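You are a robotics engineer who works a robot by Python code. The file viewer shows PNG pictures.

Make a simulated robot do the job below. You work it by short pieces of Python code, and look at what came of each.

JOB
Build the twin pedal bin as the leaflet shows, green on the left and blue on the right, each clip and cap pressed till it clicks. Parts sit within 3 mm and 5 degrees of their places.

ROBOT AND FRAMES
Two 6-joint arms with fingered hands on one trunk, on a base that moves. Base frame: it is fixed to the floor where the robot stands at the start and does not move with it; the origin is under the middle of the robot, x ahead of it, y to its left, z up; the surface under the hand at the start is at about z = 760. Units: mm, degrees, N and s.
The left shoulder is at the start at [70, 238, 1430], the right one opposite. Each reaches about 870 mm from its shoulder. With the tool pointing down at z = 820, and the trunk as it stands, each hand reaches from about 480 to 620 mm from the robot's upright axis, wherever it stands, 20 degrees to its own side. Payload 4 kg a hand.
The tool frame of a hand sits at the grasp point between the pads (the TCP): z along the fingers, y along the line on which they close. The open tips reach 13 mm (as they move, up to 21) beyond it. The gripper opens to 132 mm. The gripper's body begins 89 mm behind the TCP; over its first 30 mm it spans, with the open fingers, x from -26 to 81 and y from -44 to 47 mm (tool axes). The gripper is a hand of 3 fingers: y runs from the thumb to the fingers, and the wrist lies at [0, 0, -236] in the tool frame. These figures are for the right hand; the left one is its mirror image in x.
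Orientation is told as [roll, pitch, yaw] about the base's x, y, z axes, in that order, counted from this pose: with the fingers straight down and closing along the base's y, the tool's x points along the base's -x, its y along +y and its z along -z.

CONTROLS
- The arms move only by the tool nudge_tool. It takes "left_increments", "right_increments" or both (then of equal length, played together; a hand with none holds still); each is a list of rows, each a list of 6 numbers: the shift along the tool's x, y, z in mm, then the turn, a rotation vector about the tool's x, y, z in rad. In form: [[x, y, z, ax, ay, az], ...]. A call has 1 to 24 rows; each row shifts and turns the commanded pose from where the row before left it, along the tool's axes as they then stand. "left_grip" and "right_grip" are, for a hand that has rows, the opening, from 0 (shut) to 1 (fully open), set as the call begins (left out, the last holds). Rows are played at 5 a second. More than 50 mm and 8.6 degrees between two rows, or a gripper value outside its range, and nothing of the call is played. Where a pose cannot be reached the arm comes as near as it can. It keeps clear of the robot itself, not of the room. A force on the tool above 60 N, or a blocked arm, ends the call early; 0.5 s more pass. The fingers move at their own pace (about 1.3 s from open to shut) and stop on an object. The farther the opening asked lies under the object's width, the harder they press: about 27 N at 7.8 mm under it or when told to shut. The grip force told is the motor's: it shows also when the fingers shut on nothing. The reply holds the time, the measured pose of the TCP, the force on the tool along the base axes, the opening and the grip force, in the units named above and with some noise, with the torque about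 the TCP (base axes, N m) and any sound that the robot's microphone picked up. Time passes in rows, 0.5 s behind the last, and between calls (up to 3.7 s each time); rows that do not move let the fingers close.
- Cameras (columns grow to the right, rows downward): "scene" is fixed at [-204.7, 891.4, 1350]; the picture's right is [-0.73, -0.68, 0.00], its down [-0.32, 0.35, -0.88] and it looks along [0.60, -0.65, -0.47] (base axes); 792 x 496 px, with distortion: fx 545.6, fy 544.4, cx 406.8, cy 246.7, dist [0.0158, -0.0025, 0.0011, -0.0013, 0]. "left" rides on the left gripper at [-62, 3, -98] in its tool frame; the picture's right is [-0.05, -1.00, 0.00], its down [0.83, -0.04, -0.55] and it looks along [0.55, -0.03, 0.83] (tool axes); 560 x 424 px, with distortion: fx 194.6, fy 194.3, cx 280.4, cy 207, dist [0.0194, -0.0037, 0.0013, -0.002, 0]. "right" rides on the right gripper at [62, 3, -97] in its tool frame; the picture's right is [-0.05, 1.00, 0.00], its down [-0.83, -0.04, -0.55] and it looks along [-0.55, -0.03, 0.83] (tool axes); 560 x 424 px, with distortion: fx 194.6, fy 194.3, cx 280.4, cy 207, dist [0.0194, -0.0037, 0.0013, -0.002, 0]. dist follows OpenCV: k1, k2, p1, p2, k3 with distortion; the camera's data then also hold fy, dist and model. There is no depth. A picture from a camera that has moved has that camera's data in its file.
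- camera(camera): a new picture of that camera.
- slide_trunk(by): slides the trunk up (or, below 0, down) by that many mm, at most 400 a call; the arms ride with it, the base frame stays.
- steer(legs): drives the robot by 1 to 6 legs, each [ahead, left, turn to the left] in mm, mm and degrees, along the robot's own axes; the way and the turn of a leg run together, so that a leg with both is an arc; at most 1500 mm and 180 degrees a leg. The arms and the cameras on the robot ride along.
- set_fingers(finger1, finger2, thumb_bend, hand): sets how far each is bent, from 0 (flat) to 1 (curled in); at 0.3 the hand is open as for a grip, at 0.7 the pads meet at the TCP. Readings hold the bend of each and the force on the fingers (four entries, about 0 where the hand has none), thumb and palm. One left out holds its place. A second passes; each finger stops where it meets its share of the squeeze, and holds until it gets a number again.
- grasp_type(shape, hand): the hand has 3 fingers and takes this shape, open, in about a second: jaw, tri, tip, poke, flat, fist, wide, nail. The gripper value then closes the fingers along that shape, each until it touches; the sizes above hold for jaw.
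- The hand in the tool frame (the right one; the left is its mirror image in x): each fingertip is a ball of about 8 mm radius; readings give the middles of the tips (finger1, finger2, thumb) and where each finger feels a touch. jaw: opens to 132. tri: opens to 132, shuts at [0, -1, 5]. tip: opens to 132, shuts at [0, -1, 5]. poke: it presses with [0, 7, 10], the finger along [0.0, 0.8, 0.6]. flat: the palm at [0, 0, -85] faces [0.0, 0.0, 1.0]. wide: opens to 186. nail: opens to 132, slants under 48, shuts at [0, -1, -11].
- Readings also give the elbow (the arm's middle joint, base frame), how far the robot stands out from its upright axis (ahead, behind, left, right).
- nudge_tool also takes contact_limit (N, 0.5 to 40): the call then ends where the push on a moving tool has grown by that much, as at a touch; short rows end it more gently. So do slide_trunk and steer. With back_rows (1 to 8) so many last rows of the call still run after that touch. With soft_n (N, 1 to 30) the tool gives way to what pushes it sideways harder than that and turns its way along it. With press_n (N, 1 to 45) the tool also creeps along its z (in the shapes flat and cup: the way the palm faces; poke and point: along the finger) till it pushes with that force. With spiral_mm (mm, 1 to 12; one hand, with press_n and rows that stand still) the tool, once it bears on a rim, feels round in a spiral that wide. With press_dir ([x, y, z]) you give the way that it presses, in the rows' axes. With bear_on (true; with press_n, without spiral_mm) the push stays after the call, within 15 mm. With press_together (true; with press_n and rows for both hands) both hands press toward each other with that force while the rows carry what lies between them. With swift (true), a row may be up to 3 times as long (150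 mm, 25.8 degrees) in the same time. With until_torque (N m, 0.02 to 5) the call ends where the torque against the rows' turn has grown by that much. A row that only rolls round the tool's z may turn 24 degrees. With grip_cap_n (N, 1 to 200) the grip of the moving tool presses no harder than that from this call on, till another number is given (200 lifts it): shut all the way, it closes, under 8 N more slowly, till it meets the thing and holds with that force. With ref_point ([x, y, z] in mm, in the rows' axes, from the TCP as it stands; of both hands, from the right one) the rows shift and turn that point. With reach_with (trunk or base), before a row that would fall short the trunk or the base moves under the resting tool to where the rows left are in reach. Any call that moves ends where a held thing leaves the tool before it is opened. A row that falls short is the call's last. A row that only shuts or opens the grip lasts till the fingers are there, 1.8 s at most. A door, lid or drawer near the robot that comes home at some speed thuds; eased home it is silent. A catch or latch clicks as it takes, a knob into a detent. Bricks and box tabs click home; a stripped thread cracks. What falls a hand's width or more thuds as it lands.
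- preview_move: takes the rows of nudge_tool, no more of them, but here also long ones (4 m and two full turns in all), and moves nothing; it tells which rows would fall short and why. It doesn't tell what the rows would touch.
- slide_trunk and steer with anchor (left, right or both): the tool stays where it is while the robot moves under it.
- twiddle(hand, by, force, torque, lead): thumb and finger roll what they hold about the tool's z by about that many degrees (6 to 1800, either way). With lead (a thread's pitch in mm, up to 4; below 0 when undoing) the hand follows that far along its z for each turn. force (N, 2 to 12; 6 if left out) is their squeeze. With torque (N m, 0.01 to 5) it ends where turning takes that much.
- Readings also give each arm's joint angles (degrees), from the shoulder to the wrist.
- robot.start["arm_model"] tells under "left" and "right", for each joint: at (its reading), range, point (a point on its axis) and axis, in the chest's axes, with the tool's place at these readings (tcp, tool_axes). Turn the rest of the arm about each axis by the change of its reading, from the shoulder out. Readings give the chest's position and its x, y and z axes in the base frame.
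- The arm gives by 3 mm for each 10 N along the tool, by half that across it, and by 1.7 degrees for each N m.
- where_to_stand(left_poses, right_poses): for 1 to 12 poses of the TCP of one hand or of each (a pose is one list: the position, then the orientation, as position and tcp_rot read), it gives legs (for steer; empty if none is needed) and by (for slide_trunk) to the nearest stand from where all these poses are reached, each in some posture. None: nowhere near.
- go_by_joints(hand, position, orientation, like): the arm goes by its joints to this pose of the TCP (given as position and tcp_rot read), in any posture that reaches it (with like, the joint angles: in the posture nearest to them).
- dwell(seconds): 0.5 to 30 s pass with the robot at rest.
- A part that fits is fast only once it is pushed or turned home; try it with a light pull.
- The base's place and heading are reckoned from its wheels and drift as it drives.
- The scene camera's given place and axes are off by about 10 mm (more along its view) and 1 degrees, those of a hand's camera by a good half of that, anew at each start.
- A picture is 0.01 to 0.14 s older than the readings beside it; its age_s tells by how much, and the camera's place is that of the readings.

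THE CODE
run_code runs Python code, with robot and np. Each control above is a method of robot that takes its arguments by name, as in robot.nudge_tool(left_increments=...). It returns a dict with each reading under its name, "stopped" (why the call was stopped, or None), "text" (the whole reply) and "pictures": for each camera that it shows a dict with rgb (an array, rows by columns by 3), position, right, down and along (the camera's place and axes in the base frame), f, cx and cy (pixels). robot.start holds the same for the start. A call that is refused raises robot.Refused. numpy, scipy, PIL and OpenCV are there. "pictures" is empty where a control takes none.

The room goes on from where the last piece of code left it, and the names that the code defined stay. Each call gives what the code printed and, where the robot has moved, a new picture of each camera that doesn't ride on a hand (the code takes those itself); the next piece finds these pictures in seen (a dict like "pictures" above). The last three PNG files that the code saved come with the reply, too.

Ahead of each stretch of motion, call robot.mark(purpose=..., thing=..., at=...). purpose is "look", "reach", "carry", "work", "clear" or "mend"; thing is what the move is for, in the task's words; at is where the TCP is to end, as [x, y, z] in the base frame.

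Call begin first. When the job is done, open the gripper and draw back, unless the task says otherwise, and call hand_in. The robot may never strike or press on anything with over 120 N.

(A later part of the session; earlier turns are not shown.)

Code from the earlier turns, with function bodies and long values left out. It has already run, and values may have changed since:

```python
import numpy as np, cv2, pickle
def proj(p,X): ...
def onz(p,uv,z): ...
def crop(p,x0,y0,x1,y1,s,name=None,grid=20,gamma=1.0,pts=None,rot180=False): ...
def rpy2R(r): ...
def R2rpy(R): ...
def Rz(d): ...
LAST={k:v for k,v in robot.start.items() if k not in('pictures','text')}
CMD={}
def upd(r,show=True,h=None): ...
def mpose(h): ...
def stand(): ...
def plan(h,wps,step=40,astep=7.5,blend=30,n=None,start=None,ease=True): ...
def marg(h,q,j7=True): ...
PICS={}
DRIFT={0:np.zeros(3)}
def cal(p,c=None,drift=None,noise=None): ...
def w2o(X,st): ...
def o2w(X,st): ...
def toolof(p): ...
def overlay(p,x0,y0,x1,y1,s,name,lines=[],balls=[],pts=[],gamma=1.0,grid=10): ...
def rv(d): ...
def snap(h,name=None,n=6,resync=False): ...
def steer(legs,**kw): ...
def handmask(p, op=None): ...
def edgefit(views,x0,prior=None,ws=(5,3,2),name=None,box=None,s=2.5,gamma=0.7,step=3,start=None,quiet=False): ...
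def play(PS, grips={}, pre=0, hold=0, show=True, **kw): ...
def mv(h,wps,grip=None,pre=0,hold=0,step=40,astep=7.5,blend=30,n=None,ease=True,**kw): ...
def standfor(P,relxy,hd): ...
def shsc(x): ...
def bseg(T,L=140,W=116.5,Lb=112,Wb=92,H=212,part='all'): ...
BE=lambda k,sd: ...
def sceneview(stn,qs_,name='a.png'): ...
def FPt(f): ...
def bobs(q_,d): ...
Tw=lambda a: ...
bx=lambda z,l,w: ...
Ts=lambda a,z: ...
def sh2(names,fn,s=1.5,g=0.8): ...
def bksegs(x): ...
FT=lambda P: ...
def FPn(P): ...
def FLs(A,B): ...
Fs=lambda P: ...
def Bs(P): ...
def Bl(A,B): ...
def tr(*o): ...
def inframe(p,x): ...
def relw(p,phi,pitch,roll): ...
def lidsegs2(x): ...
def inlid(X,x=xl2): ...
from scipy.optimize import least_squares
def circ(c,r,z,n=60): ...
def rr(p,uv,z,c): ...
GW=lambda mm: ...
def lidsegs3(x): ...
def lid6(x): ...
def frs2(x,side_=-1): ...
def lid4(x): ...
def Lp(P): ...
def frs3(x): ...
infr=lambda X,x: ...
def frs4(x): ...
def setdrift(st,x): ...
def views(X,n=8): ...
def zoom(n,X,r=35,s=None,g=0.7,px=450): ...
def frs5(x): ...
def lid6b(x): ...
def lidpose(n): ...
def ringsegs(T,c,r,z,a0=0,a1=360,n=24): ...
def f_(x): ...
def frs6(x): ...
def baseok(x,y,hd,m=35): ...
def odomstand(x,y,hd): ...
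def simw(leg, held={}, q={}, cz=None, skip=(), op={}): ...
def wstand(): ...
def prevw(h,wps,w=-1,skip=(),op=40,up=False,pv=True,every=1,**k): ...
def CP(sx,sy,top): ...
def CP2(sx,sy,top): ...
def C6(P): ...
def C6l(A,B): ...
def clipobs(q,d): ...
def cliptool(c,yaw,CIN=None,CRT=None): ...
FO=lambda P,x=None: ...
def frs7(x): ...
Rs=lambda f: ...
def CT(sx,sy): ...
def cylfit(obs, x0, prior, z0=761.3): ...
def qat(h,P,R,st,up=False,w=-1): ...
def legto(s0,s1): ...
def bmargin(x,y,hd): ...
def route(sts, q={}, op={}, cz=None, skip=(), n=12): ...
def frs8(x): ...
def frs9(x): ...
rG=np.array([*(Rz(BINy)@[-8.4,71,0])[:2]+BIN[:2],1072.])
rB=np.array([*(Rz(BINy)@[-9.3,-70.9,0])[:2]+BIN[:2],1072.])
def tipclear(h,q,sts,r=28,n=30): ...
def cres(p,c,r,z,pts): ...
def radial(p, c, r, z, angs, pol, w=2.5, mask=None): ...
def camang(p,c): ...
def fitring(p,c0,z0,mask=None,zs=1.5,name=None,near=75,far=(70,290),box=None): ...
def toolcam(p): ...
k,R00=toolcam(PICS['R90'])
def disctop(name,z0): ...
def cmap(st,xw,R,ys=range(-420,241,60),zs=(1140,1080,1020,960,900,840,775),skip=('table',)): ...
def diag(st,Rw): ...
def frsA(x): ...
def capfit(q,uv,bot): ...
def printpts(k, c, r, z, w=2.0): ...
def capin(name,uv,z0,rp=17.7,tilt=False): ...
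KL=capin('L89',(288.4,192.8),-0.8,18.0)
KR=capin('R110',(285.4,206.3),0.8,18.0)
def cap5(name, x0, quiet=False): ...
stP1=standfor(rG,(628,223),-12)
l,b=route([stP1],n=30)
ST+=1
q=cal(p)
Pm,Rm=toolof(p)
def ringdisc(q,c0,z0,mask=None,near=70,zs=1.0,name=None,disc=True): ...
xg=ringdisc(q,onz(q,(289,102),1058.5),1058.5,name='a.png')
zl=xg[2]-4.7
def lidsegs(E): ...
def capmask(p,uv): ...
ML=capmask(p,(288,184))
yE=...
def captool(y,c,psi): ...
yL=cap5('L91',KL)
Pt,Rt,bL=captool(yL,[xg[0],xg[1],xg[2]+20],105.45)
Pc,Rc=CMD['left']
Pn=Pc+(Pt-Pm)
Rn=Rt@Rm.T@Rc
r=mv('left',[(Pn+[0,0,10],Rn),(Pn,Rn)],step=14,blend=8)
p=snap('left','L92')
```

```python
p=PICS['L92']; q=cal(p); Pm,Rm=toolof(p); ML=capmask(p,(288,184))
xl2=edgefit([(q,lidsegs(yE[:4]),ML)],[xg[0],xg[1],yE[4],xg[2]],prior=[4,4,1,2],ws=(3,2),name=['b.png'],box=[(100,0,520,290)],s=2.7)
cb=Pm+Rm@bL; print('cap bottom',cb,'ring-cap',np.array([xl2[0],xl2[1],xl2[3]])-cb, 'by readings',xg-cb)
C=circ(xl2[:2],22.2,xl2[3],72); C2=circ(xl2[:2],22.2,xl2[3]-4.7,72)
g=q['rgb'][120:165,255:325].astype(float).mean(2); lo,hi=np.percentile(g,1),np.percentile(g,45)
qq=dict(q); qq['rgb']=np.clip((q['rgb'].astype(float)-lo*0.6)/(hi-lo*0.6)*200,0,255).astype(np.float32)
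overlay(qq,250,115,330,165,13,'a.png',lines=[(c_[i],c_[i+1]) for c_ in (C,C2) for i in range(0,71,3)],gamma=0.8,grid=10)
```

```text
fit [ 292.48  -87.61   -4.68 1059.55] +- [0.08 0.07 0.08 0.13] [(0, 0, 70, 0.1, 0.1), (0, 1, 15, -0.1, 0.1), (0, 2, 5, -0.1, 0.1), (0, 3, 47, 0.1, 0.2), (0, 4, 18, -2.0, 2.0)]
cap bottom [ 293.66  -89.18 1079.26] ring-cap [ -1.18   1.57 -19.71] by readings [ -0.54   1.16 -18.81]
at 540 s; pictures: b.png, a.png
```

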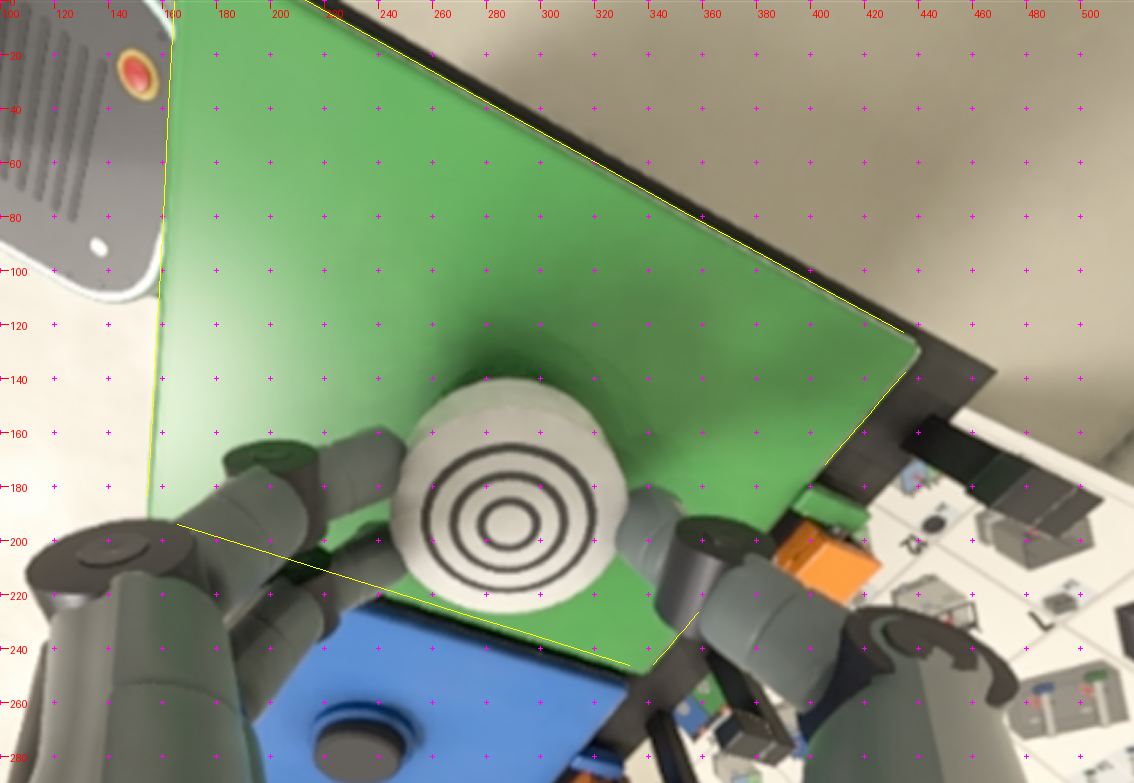

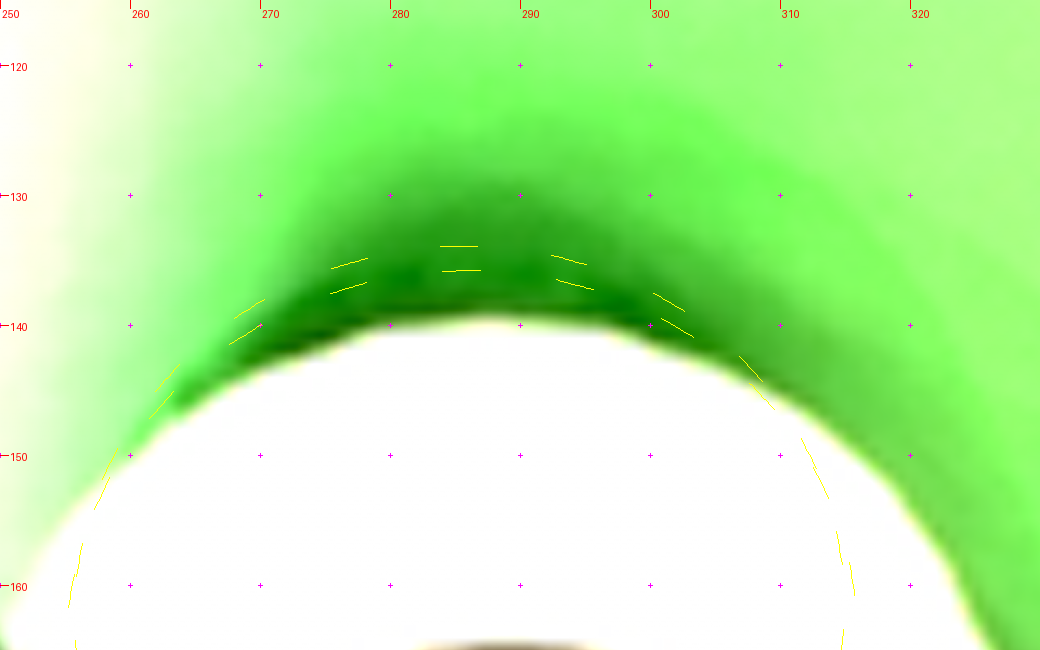

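```python
Pc,Rc=CMD['left']; d=np.array([-1.0,1.7,0])
ps=[(Pc+d*f+[0,0,-z],Rc) for f,z in [(0.6,3),(1,7),(1,11),(1,14.5),(1,17),(1,18.5),(1,20),(1,21.5),(1,23),(1,24.5),(1,26),(1,27.5)]]
r=play({'left':ps},contact_limit=3)
p=snap('left','L93'); q=cal(p); Pm,Rm=toolof(p)
xl3=edgefit([(q,lidsegs([yE[0],yE[1],yE[2],-64.0]),ML)],xl2,prior=[4,4,1,2],ws=(3,2),name=['b.png'],box=[(100,0,520,300)],s=2.7)
yL2=cap5('L93',KL); b2=captool(yL2,[0,0,0],0)[2]; cb=Pm+Rm@b2; print('cap bottom',cb,'ring-cap',np.array([xl3[0],xl3[1],xl3[3]])-cb)
```

```text
left t 542.7 pos [ 293.8  -87.3 1074.8] err [ 1.5  -6.48  5.5 ] [-0.2  0.1 -0.6] F [-0.5, 0.3, 1.6] M [0.01, 0.01, 0.0] w 44.9 ff [8.1, 7.4, 0.2, 0.0, 14.7, 0.0] q [40.1, -0.5, 0.0, 64.1, 0.6, -103.1, -147.8] [[-9.9, 25.3, 3.7], [8.9, 25.5, 4.8], [-0.4, -23.5, 2.9]]
STOPPED stopped in row 10 (left hand): the force on the tool changed by as much as was asked; the commanded pose now lies on the row's line, as far along as the tool got
L93 tool [ 292.9   -85.44 1075.19] [ -0.32   1.33 105.49] minus cmd [-0.45  0.93  0.2 ]
fit [ 293.25  -86.16   -4.58 1059.19] +- [0.07 0.06 0.07 0.09] [(0, 0, 76, 0.1, 0.1), (0, 1, 16, -0.1, 0.1), (0, 2, 7, -0.2, 0.2), (0, 3, 46, 0.0, 0.1), (0, 4, 30, -0.3, 0.3)]
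L93 centre(tool) [-0.08  0.88 -0.15] tilt(k x,y) [-0.1 -0.7] +- [0.2 0.2] radii [12.    5.98] rms 0.051
cap bottom [ 292.19  -85.73 1059.34] ring-cap [ 1.06 -0.43 -0.15]
at 543 s; pictures: scene, b.png
```

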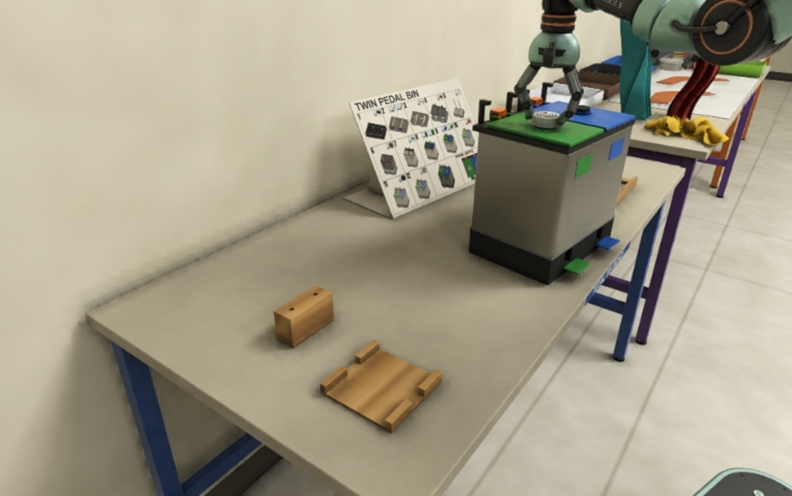

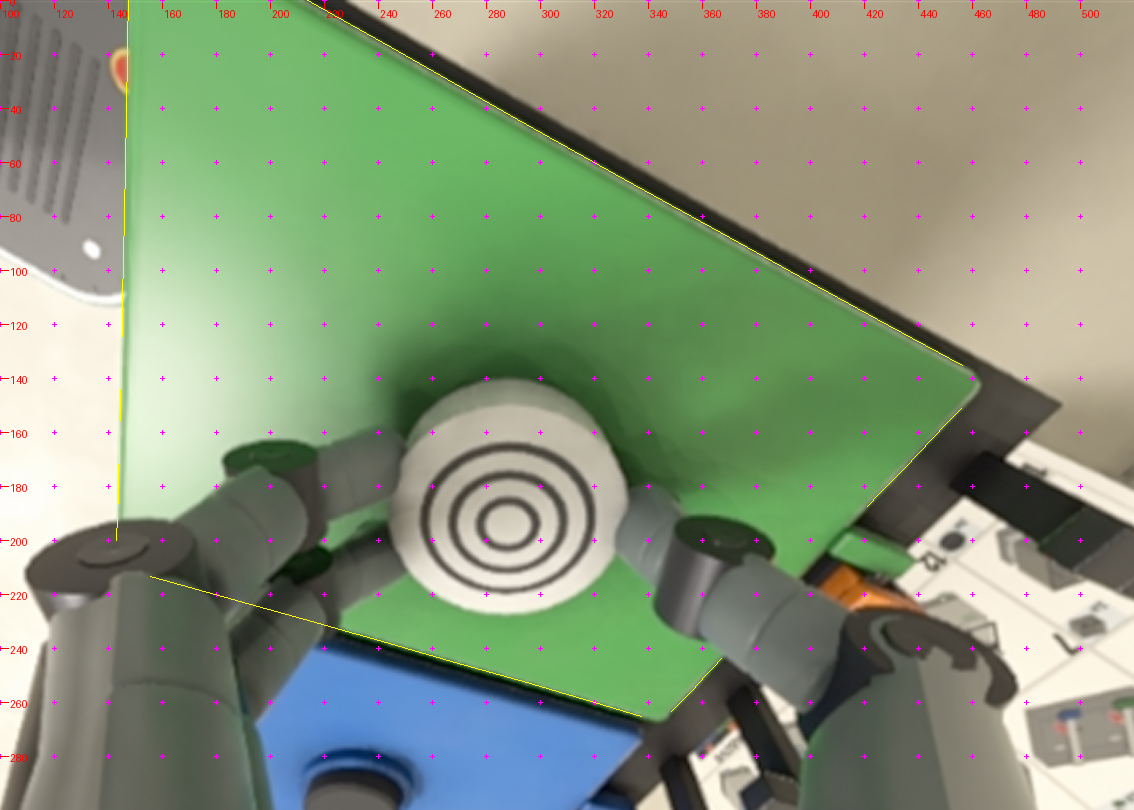

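```python
Pc,Rc=CMD['left']; d=np.array([1.2,-0.35,0])
robot.mark(purpose='work',thing='vent cap for the green lid',at=[294.3,-86.5,1070.5])
ps=[(Pc+d*f+[0,0,-z],Rc) for f,z in [(0.6,-0.3),(1,-0.3),(1,1),(1,2.5),(1,4),(1,5.5),(1,7),(1,8.5),(1,10),(1,11.5)]]
r=play({'left':ps},contact_limit=12)
p=snap('left','L94'); q=cal(p); Pm,Rm=toolof(p)
xl3=edgefit([(q,lidsegs([yE[0],yE[1],yE[2],-64.0]),ML)],xl2,prior=[4,4,1,2],ws=(3,2),name=['b.png'],box=[(100,0,520,300)],s=2.7)
yL2=cap5('L94',KL); b2=captool(yL2,[0,0,0],0)[2]; cb=Pm+Rm@b2; print('cap bottom',cb,'ring-cap',np.array([xl3[0],xl3[1],xl3[3]])-cb)
```

```text
left t 545.6 pos [ 296.7  -89.2 1069.6] err [ 2.15 -2.48  6.1 ] [-0.1  0.3  0. ] F [-1.1, 0.0, 3.8] M [-0.07, 0.08, 0.01] w 45.0 ff [8.8, 8.6, 0.0, 0.0, 15.1, 0.0] q [40.7, -0.5, 0.0, 62.1, 0.7, -101.8, -147.8] [[-10.3, 26.2, 3.9], [8.9, 26.3, 4.6], [0.1, -23.7, 2.7]]
STOPPED stopped in row 10 (left hand): the force on the tool changed by as much as was asked; the commanded pose now lies on the row's line, as far along as the tool got
HEARD snap
L94 tool [ 295.14  -87.97 1070.34] [ -0.13   1.48 105.47] minus cmd [-0.78  0.62  0.37]
fit [ 293.92  -87.17   -4.6  1059.41] +- [0.07 0.06 0.07 0.09] [(0, 0, 72, 0.1, 0.1), (0, 1, 17, -0.2, 0.2), (0, 2, 7, -0.1, 0.1), (0, 3, 47, 0.1, 0.2), (0, 4, 30, -0.5, 0.5)]
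L94 centre(tool) [-0.05  1.3  -0.57] tilt(k x,y) [ 0.1 -1.2] +- [0.2 0.2] radii [11.99  5.97] rms 0.058
cap bottom [ 293.89  -88.31 1054.91] ring-cap [0.03 1.15 4.5 ]
at 546 s; pictures: scene, b.png
```

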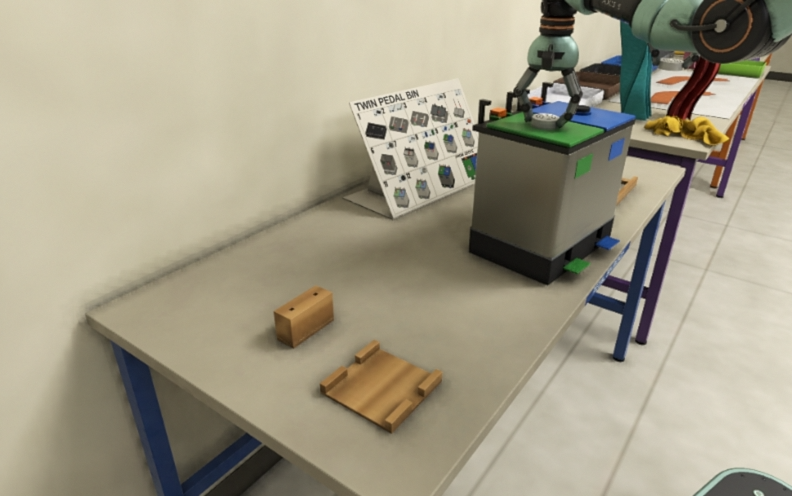

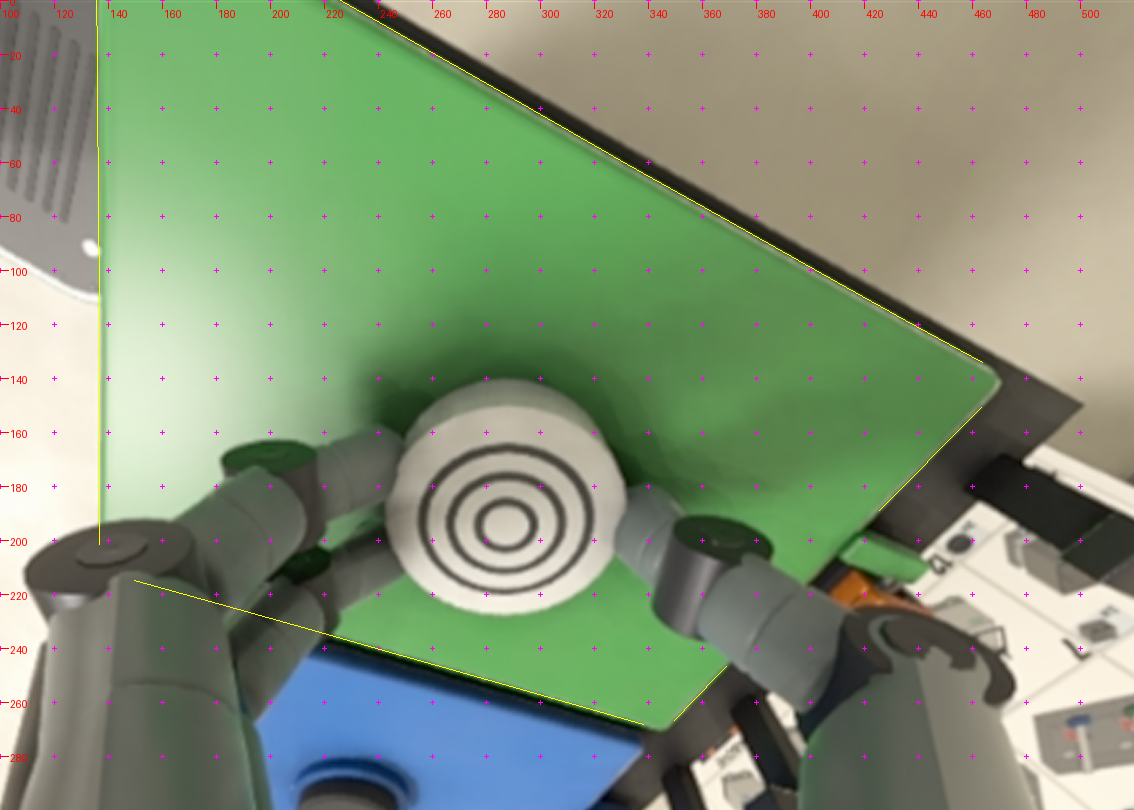

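```python
Pc,Rc=CMD['left']
robot.mark(purpose='clear',thing='vent cap for the green lid',at=[float(v) for v in Pc+[0,0,60]])
ps=[(Pc+[0,0,0.5],Rc)]*2+plan('left',[(Pc+[0,0,60],Rc)],step=16)
r=play({'left':ps},{'left':80})
p=snap('left','L95'); crop(p,0,0,560,424,2,'a.png')
DRIFT[ST][:2]+=rG[:2]-o2w([293.4,-87.4,0],ST)[:2]; print(DRIFT[ST],wstand())
# the right camera's side, in the robot's axes
Pr_,Rr2=CMD['right']; s=stand(); cs_=Rz(-s[2])@Rr2[:,0]; relR=Rz(-s[2])@(mpose('right')[0]-[s[0],s[1],0]); print(cs_,relR)
for hd in (8,12,16):
    stP2=standfor(rB,relR[:2]+33*cs_[:2],hd); l,b=route([stP2],n=30); print(np.round(stP2),np.round(l),b,tipclear('right',LAST['right_joint angles'],[stP2])[0])
    print([ (round(marg('right',q_)),q_.round().tolist()) for q_ in [qat('right',rB+[0,0,z],rpy2R([0,0,hd+125]),stP2+(1492,)) for z in (-6,25,60)]])
```

```text
left t 548.8 pos [ 295.   -87.2 1128.1] err [-0.92  1.38 -1.87] [ 0.1 -0.   0. ] F [0.7, 0.2, -0.6] M [-0.02, 0.01, -0.04] w 77.8 ff [0.0, 0.0, 0.0, 0.1, 0.1, 0.0] q [42.9, -0.5, 0.0, 68.9, 0.8, -110.9, -147.6] 
L95 tool [ 293.61  -86.77 1127.71] [ -0.12   1.46 105.39] minus cmd [-2.31  1.82 -2.26]
[18.16 32.94  3.62] (np.float64(-350.48363124852426), np.float64(-141.60274966499944), np.float64(-12.283281498779184), 1491.6)
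[ 0.58 -0.81  0.  ] [ 645.23 -198.74 1134.1 ]
[-382.  -67.    8.] [[-35.  74.  20.]] {'base': (479, 'leg'), 'left': (68, 'post0', 'dist'), 'right': (92, 'bin', 'dist')} (105, 'post3')
[(13, [55.0, -1.0, 0.0, 35.0, -1.0, -90.0, 146.0]), (19, [54.0, -1.0, 0.0, 41.0, -1.0, -96.0, 146.0]), (13, [55.0, -1.0, 0.0, 47.0, -1.0, -102.0, 146.0])]
[-390. -116.   12.] [[-40.  26.  24.]] {'base': (521, 'leg'), 'left': (68, 'post0', 'dist'), 'right': (92, 'bin', 'dist')} (104, 'post3')
[(13, [55.0, -1.0, 0.0, 35.0, -1.0, -90.0, 146.0]), (19, [54.0, -1.0, 0.0, 41.0, -1.0, -96.0, 146.0]), (13, [55.0, -1.0, 0.0, 47.0, -1.0, -102.0, 146.0])]
[-394. -164.   16.] [[-45. -22.  28.]] {'base': (552, 'leg'), 'left': (68, 'post0', 'dist'), 'right': (92, 'bin', 'dist')} (104, 'post3')
[(13, [55.0, -1.0, 0.0, 35.0, -1.0, -90.0, 146.0]), (19, [54.0, -1.0, 0.0, 41.0, -1.0, -96.0, 146.0]), (13, [55.0, -1.0, 0.0, 47.0, -1.0, -102.0, 146.0])]
at 549 s; pictures: scene, a.png
```

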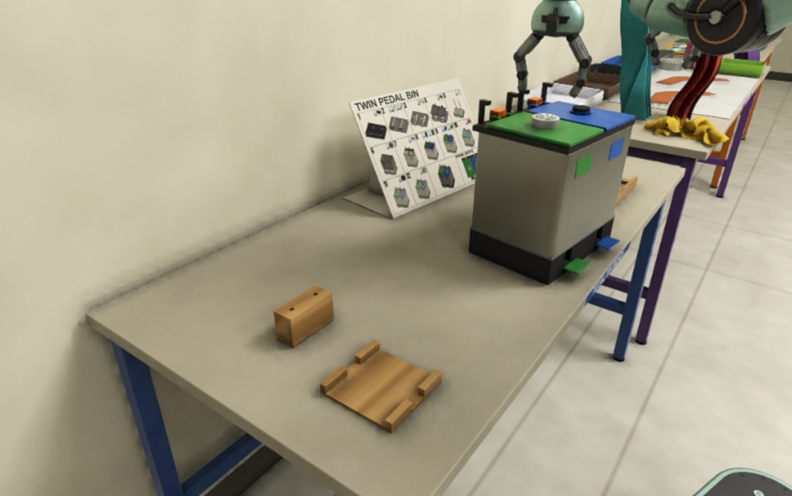

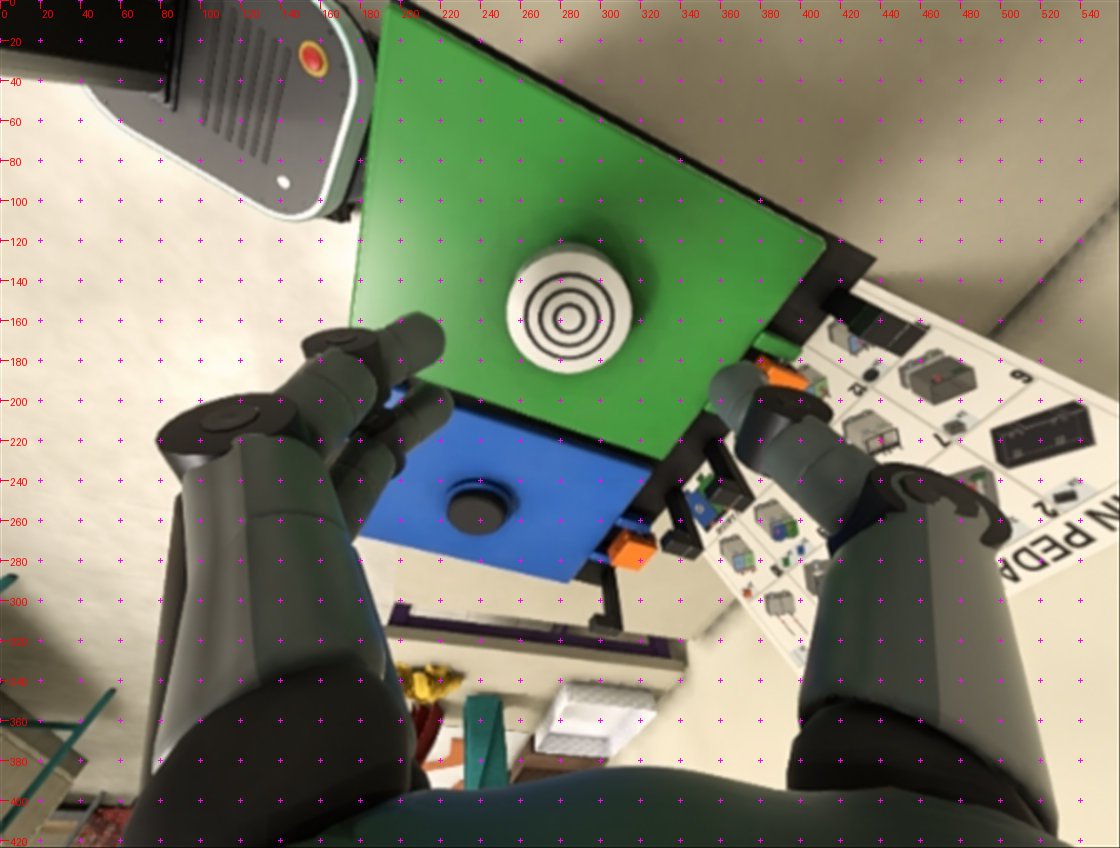

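```python
stP2=standfor(rB,(659,-227),14); l,b=route([stP2],n=30); print(np.round(stP2),np.round(l),b)
robot.mark(purpose='carry',thing='vent cap for the blue lid',at=[float(v) for v in w2o([rB[0]-20,rB[1]+24,1134],ST)])
r=steer(l); ST+=1; DRIFT[ST]=DRIFT[ST-1].copy(); print(r['stopped'],stand(),wstand())
r=upd(robot.dwell(seconds=0.8),False)
p=snap('right','R112'); crop(p,0,0,560,424,2,'a.png'); crop(p,220,60,360,210,6.5,'b.png',grid=10)
```

```text
[-387. -137.   14.] [[-37.   5.  26.]] {'base': (534, 'leg'), 'left': (68, 'post0', 'dist'), 'right': (92, 'bin', 'dist')}
time: 551.1 | left_position: [167.1, 211.5, 1127.8] | left_tcp_rot: [0.0, 1.3, 132.1] | left_force: [0.5, -0.4, -0.3] | left_moment: [-0.02, 0.0, 0.03] | left_gripper_width: 77.8 | left_grasp_force: 0.0 | left_finger forces: [0.1, 0.0, 0.0, 0.0, 0.0, 0.0] | left_fingertips: [[-12.1, 48.2, 5.3], [11.4, 48.4, 4.2], [0.6, -49.2, 4.6]] | left_joint angles: [42.9, -0.5, 0.0, 68.9, 0.8, -110.9, -147.7] | right_position: [262.1, -201.8, 1133.1] | right_tcp_rot: [0.0, -0.1, 135.6] | right_force: [-0.9, 0.7, -0.7] | right_moment: [0.0, 0.0, -0.01] | right_gripper_width: 44.4 | right_grasp_force: 15.7 | right_finger forces: [8.6, 6.8, 0.0, 0.0, 14.9, 0.0] | right_fingertips: [[12.6, 29.8, 4.7], [-12.7, 29.5, 5.3], [0.5, -30.9, 4.7]] | right_touch: [[9.1, 25.0, 4.2], [-8.6, 24.8, 4.2], [0.5, -25.0, 2.6]] | right_joint angles: [48.4, -4.8, 0.0, 59.7, -3.1, -107.9, 147.2] | robot x, y, heading: [-402.9, -128.4, 10.4] | chest position: [-398.9, -124.3, 1491.9] | stops so far: 1
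   left meas-cmd [-8.55  6.65 -2.17] [0.02 0.11 0.31]
   right meas-cmd [-4.6   1.96 -0.9 ] [ 0.07  0.07 -0.3 ]
None (-402.9, -128.4, 10.4, 1491.9) (np.float64(-383.0829155905094), np.float64(-141.0580842719315), np.float64(14.016718501220817), 1491.9)
R112 tool [ 262.88 -202.05 1132.78] [ -0.17  -0.25 135.76] minus cmd [-3.82  1.71 -1.22]
at 552 s; pictures: scene, a.png, b.png
```

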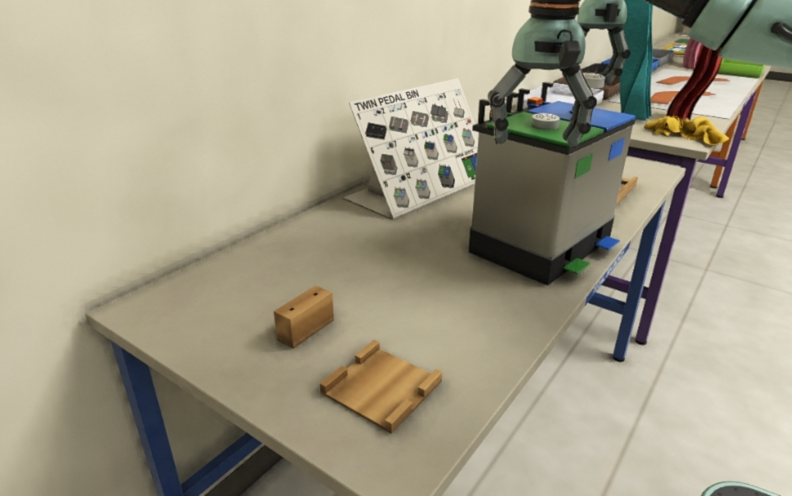

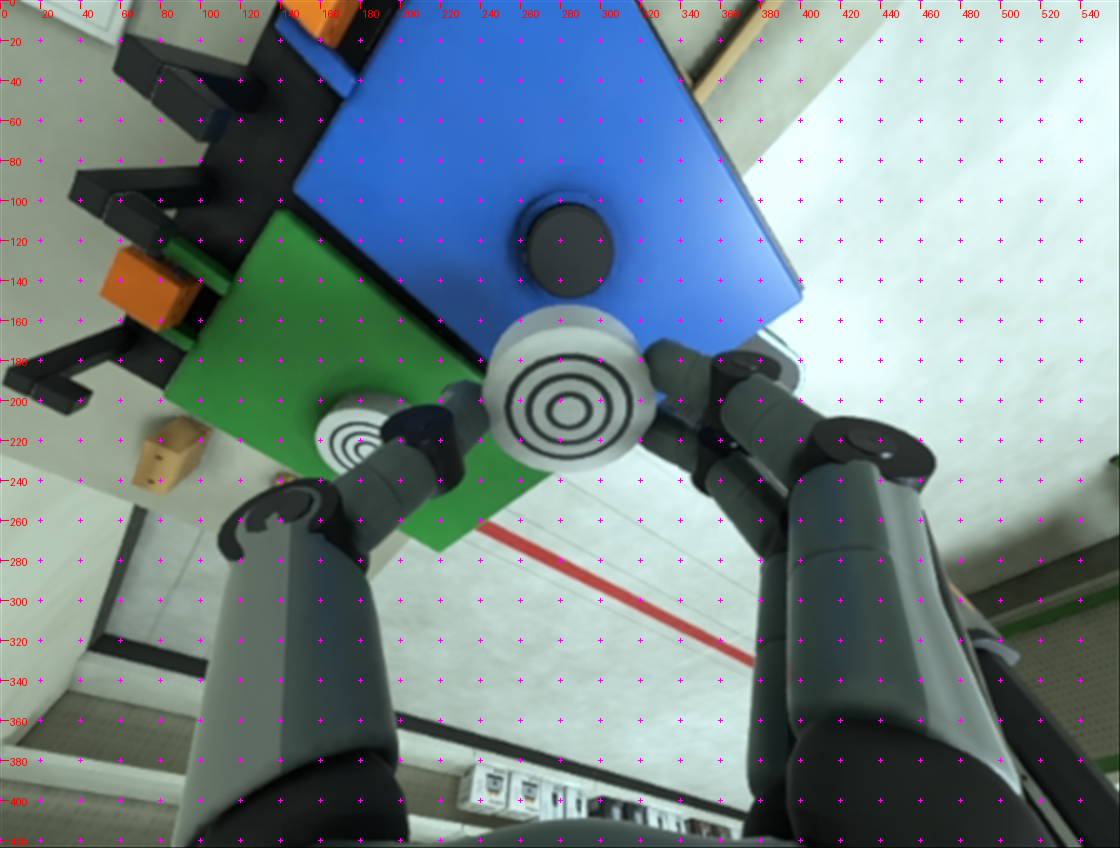

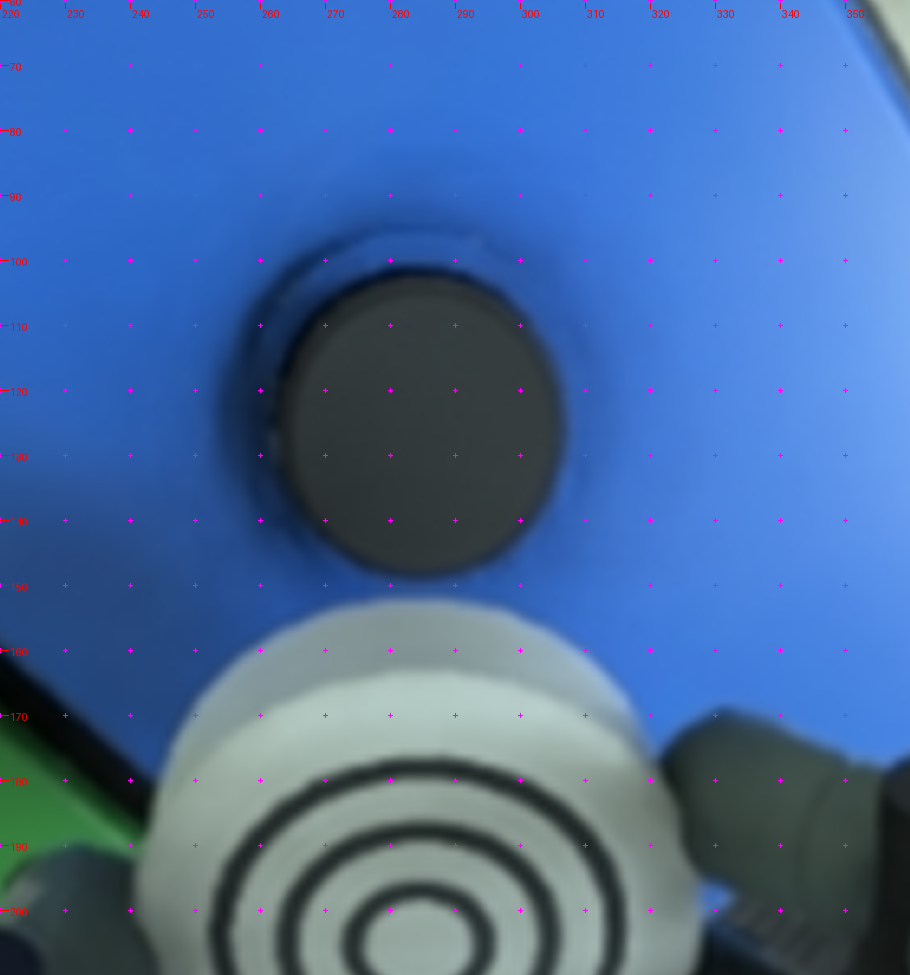

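```python
p=PICS['R112']; q=cal(p); Pm,Rm=toolof(p); MR=capmask(p,(284,195))
xb=ringdisc(q,onz(q,(284,123),1058),1058.3,name='a.png')
def lidsegsB(E):
    def f(x):
        T=lambda P:Rz(x[2])@np.array(P,float)+[x[0],x[1],x[3]-4.7]
        S=[([-80,E[0],0],[82,E[0],0]),([E[1],58,0],[E[1],30,0]),([E[1],12,0],[E[1],-12,0]),([E[2],58,0],[E[2],-58,0]),([-82,E[3],0],[80,E[3],0])]
        return [(T(a),T(b)) for a,b in S]
    return f
yB=edgefit([(q,lambda y:lidsegsB(y[:4])([xb[0],xb[1],y[4],xb[2]]),MR)],[64.4,88.4,-88.4,-64.4,-4.3],prior=[3,3,3,3,1],ws=(3,2),name=['b.png'],box=[(130,0,420,240)],s=3.8)
yR=cap5('R112',KR)
Pt,Rt,bR=captool(yR,[xb[0],xb[1],xb[2]+12],135.76); print(Pt,R2rpy(Rt),bR,Pm)
```

```text
ring [ 282.16 -225.75 1059.86   -0.18   -0.4 ] 22 29 24 mean res [np.float64(-0.33), np.float64(0.13), np.float64(0.13)] rms 0.33
fit [ 64.35  89.52 -87.81 -66.26  -4.31] +- [0.18 0.08 0.26 0.11 0.12] [(0, 0, 32, 0.0, 0.1), (0, 1, 12, 0.1, 0.1), (0, 2, 12, -0.1, 0.1), (0, 3, 10, 0.1, 0.2), (0, 4, 44, -0.0, 0.2)]
R112 centre(tool) [ 0.96  1.37 -1.47] tilt(k x,y) [-1.2  1.2] +- [0.2 0.2] radii [11.99  5.96] rms 0.05
[ 282.38 -224.1  1086.39] [  1.21  -1.18 135.75] [ 1.3   1.03 14.52] [ 262.88 -202.05 1132.78]
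at 552 s; pictures: a.png, b.png
```

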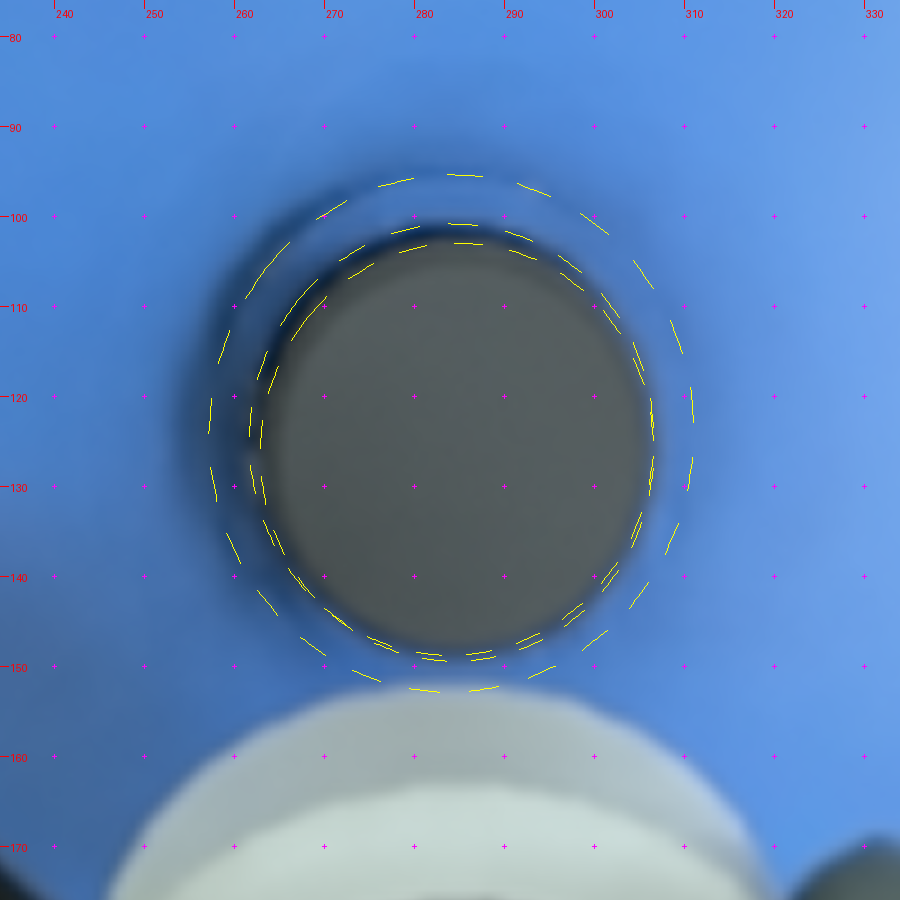

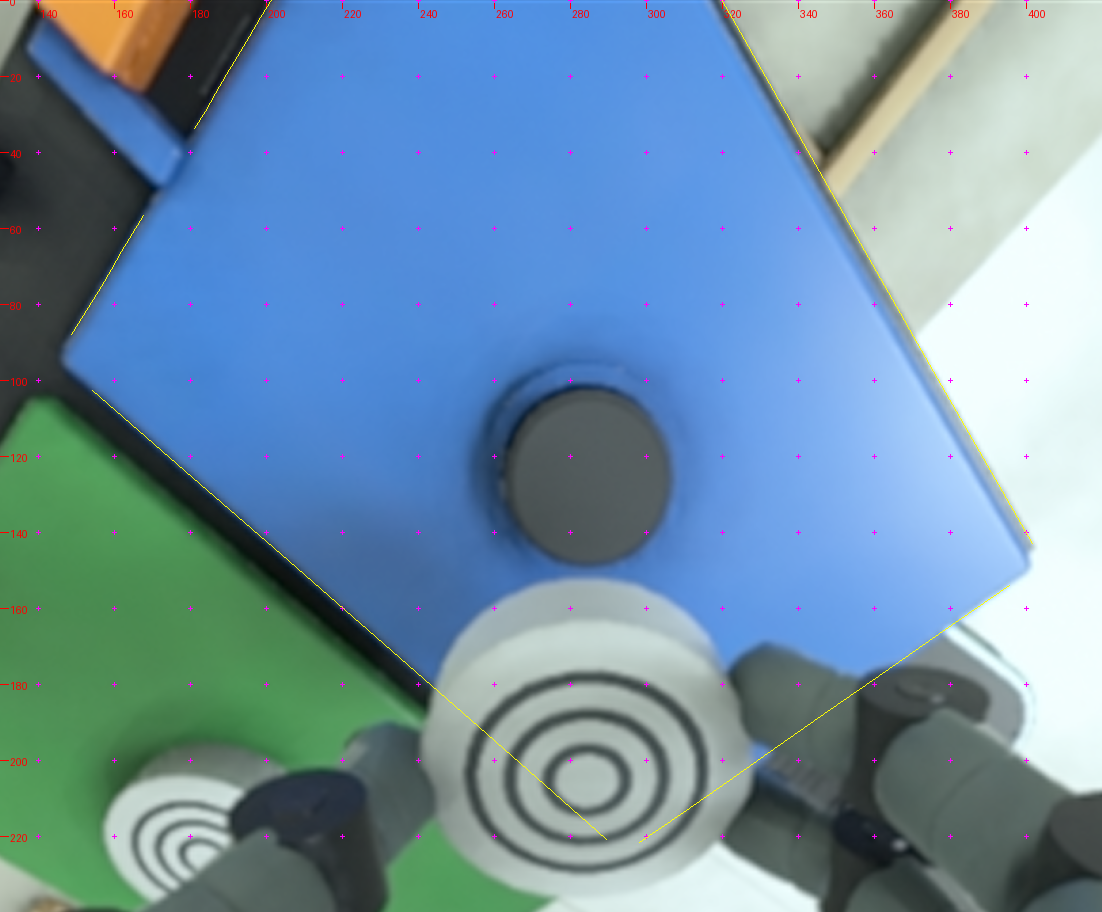

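```python
def lidsegsB(E):
    def f(x):
        T=lambda P:Rz(x[2])@np.array(P,float)+[x[0],x[1],x[3]-4.7]
        S=[([-80,E[0],-1],[82,E[0],-1]),([E[1],58,-1],[E[1],30,-1]),([E[1],12,-1],[E[1],-12,-1]),([E[2],58,-1],[E[2],-58,-1]),([-80,E[3],-7.3],[80,E[3],-7.3])]
        return [(T(a),T(b)) for a,b in S]
    return f
xb2=xb+[0.4,0,0]
yB=edgefit([(q,lambda y:lidsegsB(y[:4])([xb2[0],xb2[1],y[4],xb2[2]]),MR)],[64.7,89.5,-88.7,-68,-4.3],prior=[3,3,3,3,1],ws=(2.5,2))
Pt,Rt,bR=captool(yR,[xb2[0],xb2[1],xb2[2]+12],135.76)
Pc,Rc=CMD['right']; Pn=Pc+(Pt-Pm); Rn=Rt@Rm.T@Rc
robot.mark(purpose='carry',thing='vent cap for the blue lid',at=[float(Pt[0]),float(Pt[1]),1070])
r=mv('right',[(Pn+[0,0,14],Rn),(Pn,Rn)],step=13,blend=8)
p=snap('right','R113'); q=cal(p); Pm,Rm=toolof(p)
xl4=edgefit([(q,lidsegsB(yB[:4]),MR)],[xb2[0],xb2[1],yB[4],xb2[2]],prior=[4,4,1,2],ws=(3,2),name=['b.png'],box=[(80,0,500,300)],s=2.7)
yR=cap5('R113',KR); bR=captool(yR,[0,0,0],0)[2]; cb=Pm+Rm@bR; print('cap bottom',cb,'ring-cap',np.array([xl4[0],xl4[1],xl4[3]])-cb,'by readings',xb2-cb)
```

```text
fit [ 64.81  89.47 -88.86 -68.17  -4.32] +- [0.18 0.08 0.26 0.11 0.12] [(0, 0, 32, 0.0, 0.1), (0, 1, 12, 0.1, 0.1), (0, 2, 12, -0.1, 0.1), (0, 3, 10, 0.1, 0.2), (0, 4, 42, -0.0, 0.2)]
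right t 554.3 pos [ 281.7 -224.9 1087.5] err [-4.91  0.91 -0.11] [ 0.4 -0.2 -0.2] F [0.4, -0.4, 0.4] M [0.0, 0.01, 0.01] w 44.3 ff [8.6, 6.5, 0.0, 0.0, 14.4, 0.0] q [52.4, -1.8, 0.0, 44.1, -0.8, -97.8, 146.0] [[8.5, 25.2, 3.6], [-8.2, 25.1, 4.8], [-0.1, -24.6, 2.8]]
R113 tool [ 282.73 -223.44 1087.35] [  0.96  -1.17 135.75] minus cmd [-3.88  2.37 -0.26]
fit [ 283.39 -225.83   -4.28 1060.35] +- [0.07 0.08 0.08 0.14] [(0, 0, 40, 0.2, 0.2), (0, 1, 13, 0.2, 0.2), (0, 2, 15, -0.1, 0.1), (0, 3, 12, 0.2, 0.2), (0, 4, 59, -0.1, 0.1)]
R113 centre(tool) [ 0.98  1.21 -1.56] tilt(k x,y) [-1.2  2.5] +- [0.2 0.2] radii [11.97  5.97] rms 0.057
cap bottom [ 282.94 -225.2  1072.91] ring-cap [  0.45  -0.63 -12.56] by readings [ -0.37  -0.55 -13.05]
at 554 s; pictures: scene, b.png
```

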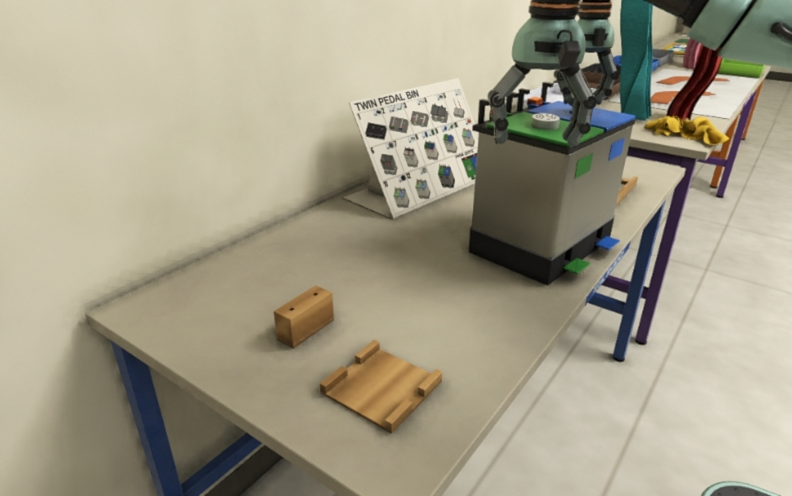

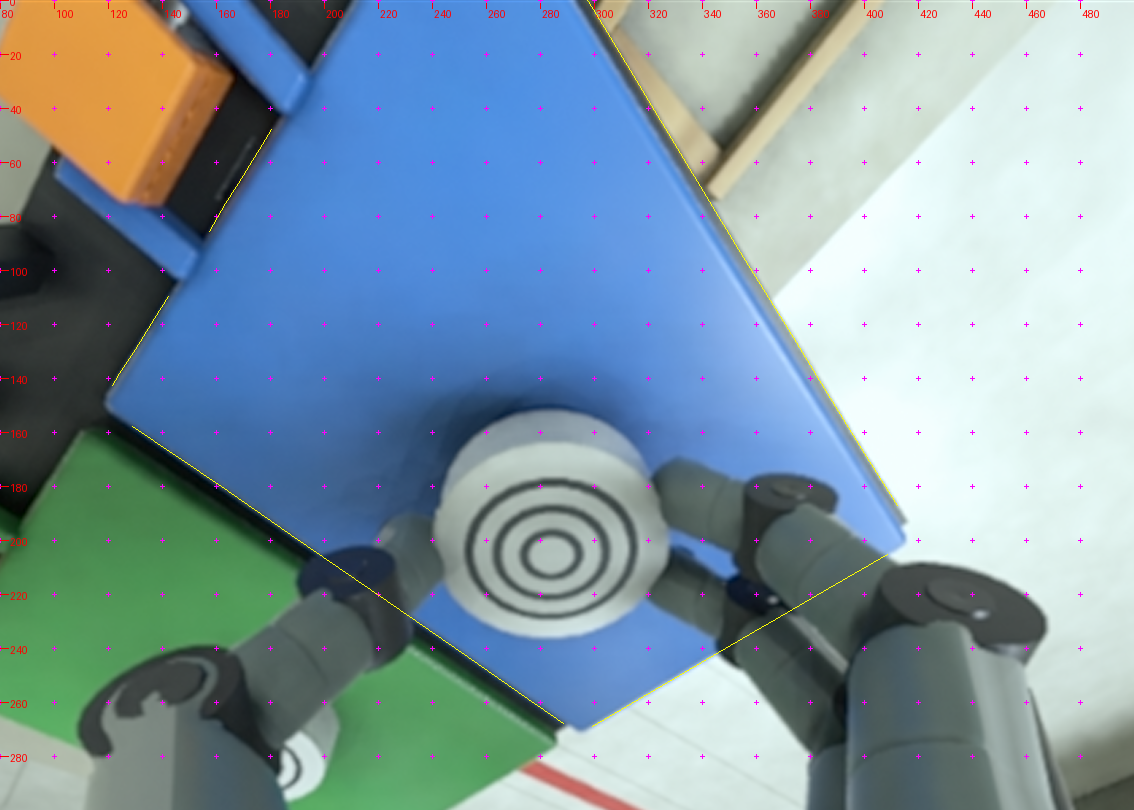

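```python
Pt,Rt,bR=captool(yR,[xl4[0]-0.15,xl4[1],cb[2]],135.75)
Pc,Rc=CMD['right']; d=Pt-Pm; Rn=Rt@Rm.T@Rc; print(d)
ps=[(Pc+d*f+[0,0,-z],Rn) for f,z in [(0.7,3),(1,6.5),(1,9.5),(1,11.5),(1,13),(1,14.5),(1,16),(1,17.5),(1,19),(1,20.5)]]
r=play({'right':ps},contact_limit=3)
p=snap('right','R114'); q=cal(p); Pm,Rm=toolof(p)
xl5=edgefit([(q,lidsegsB(yB[:4]),MR)],xl4,prior=[4,4,1,2],ws=(3,2),name=['b.png'],box=[(80,0,500,300)],s=2.7)
yR=cap5('R114',KR); bR=captool(yR,[0,0,0],0)[2]; cb=Pm+Rm@bR; print('cap bottom',cb,'ring-cap',np.array([xl5[0],xl5[1],xl5[3]])-cb)
```

```text
[ 0.58 -0.81  0.02]
right t 556.9 pos [ 281.9 -226.1 1071.1] err [-5.29  0.52  3.97] [ 0.2 -0.2 -0.2] F [-0.7, 0.6, -1.4] M [0.02, -0.03, 0.01] w 44.2 ff [9.0, 6.5, 0.1, 0.0, 14.4, 0.0] q [54.1, -1.3, 0.0, 37.9, 0.3, -94.2, 145.7] [[9.3, 24.9, 4.2], [-7.9, 24.8, 5.2], [0.9, -25.4, 2.8]]
STOPPED stopped in row 10 (right hand): the force on the tool changed by as much as was asked; the commanded pose now lies on the row's line, as far along as the tool got
HEARD snap
R114 tool [ 283.21 -223.6  1070.47] [  1.41  -2.26 135.73] minus cmd [ 0.66  1.25 -0.31]
fit [ 284.04 -225.23   -4.18 1059.75] +- [0.06 0.07 0.08 0.11] [(0, 0, 44, 0.1, 0.3), (0, 1, 14, 0.0, 0.1), (0, 2, 17, -0.0, 0.1), (0, 3, 14, 0.1, 0.1), (0, 4, 56, -0.0, 0.2)]
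R114 centre(tool) [ 0.82  1.23 -1.49] tilt(k x,y) [-1.5  2.4] +- [0.2 0.2] radii [11.97  5.97] rms 0.056
cap bottom [ 283.06 -225.09 1055.96] ring-cap [ 0.98 -0.14  3.79]
at 557 s; pictures: scene, b.png
```

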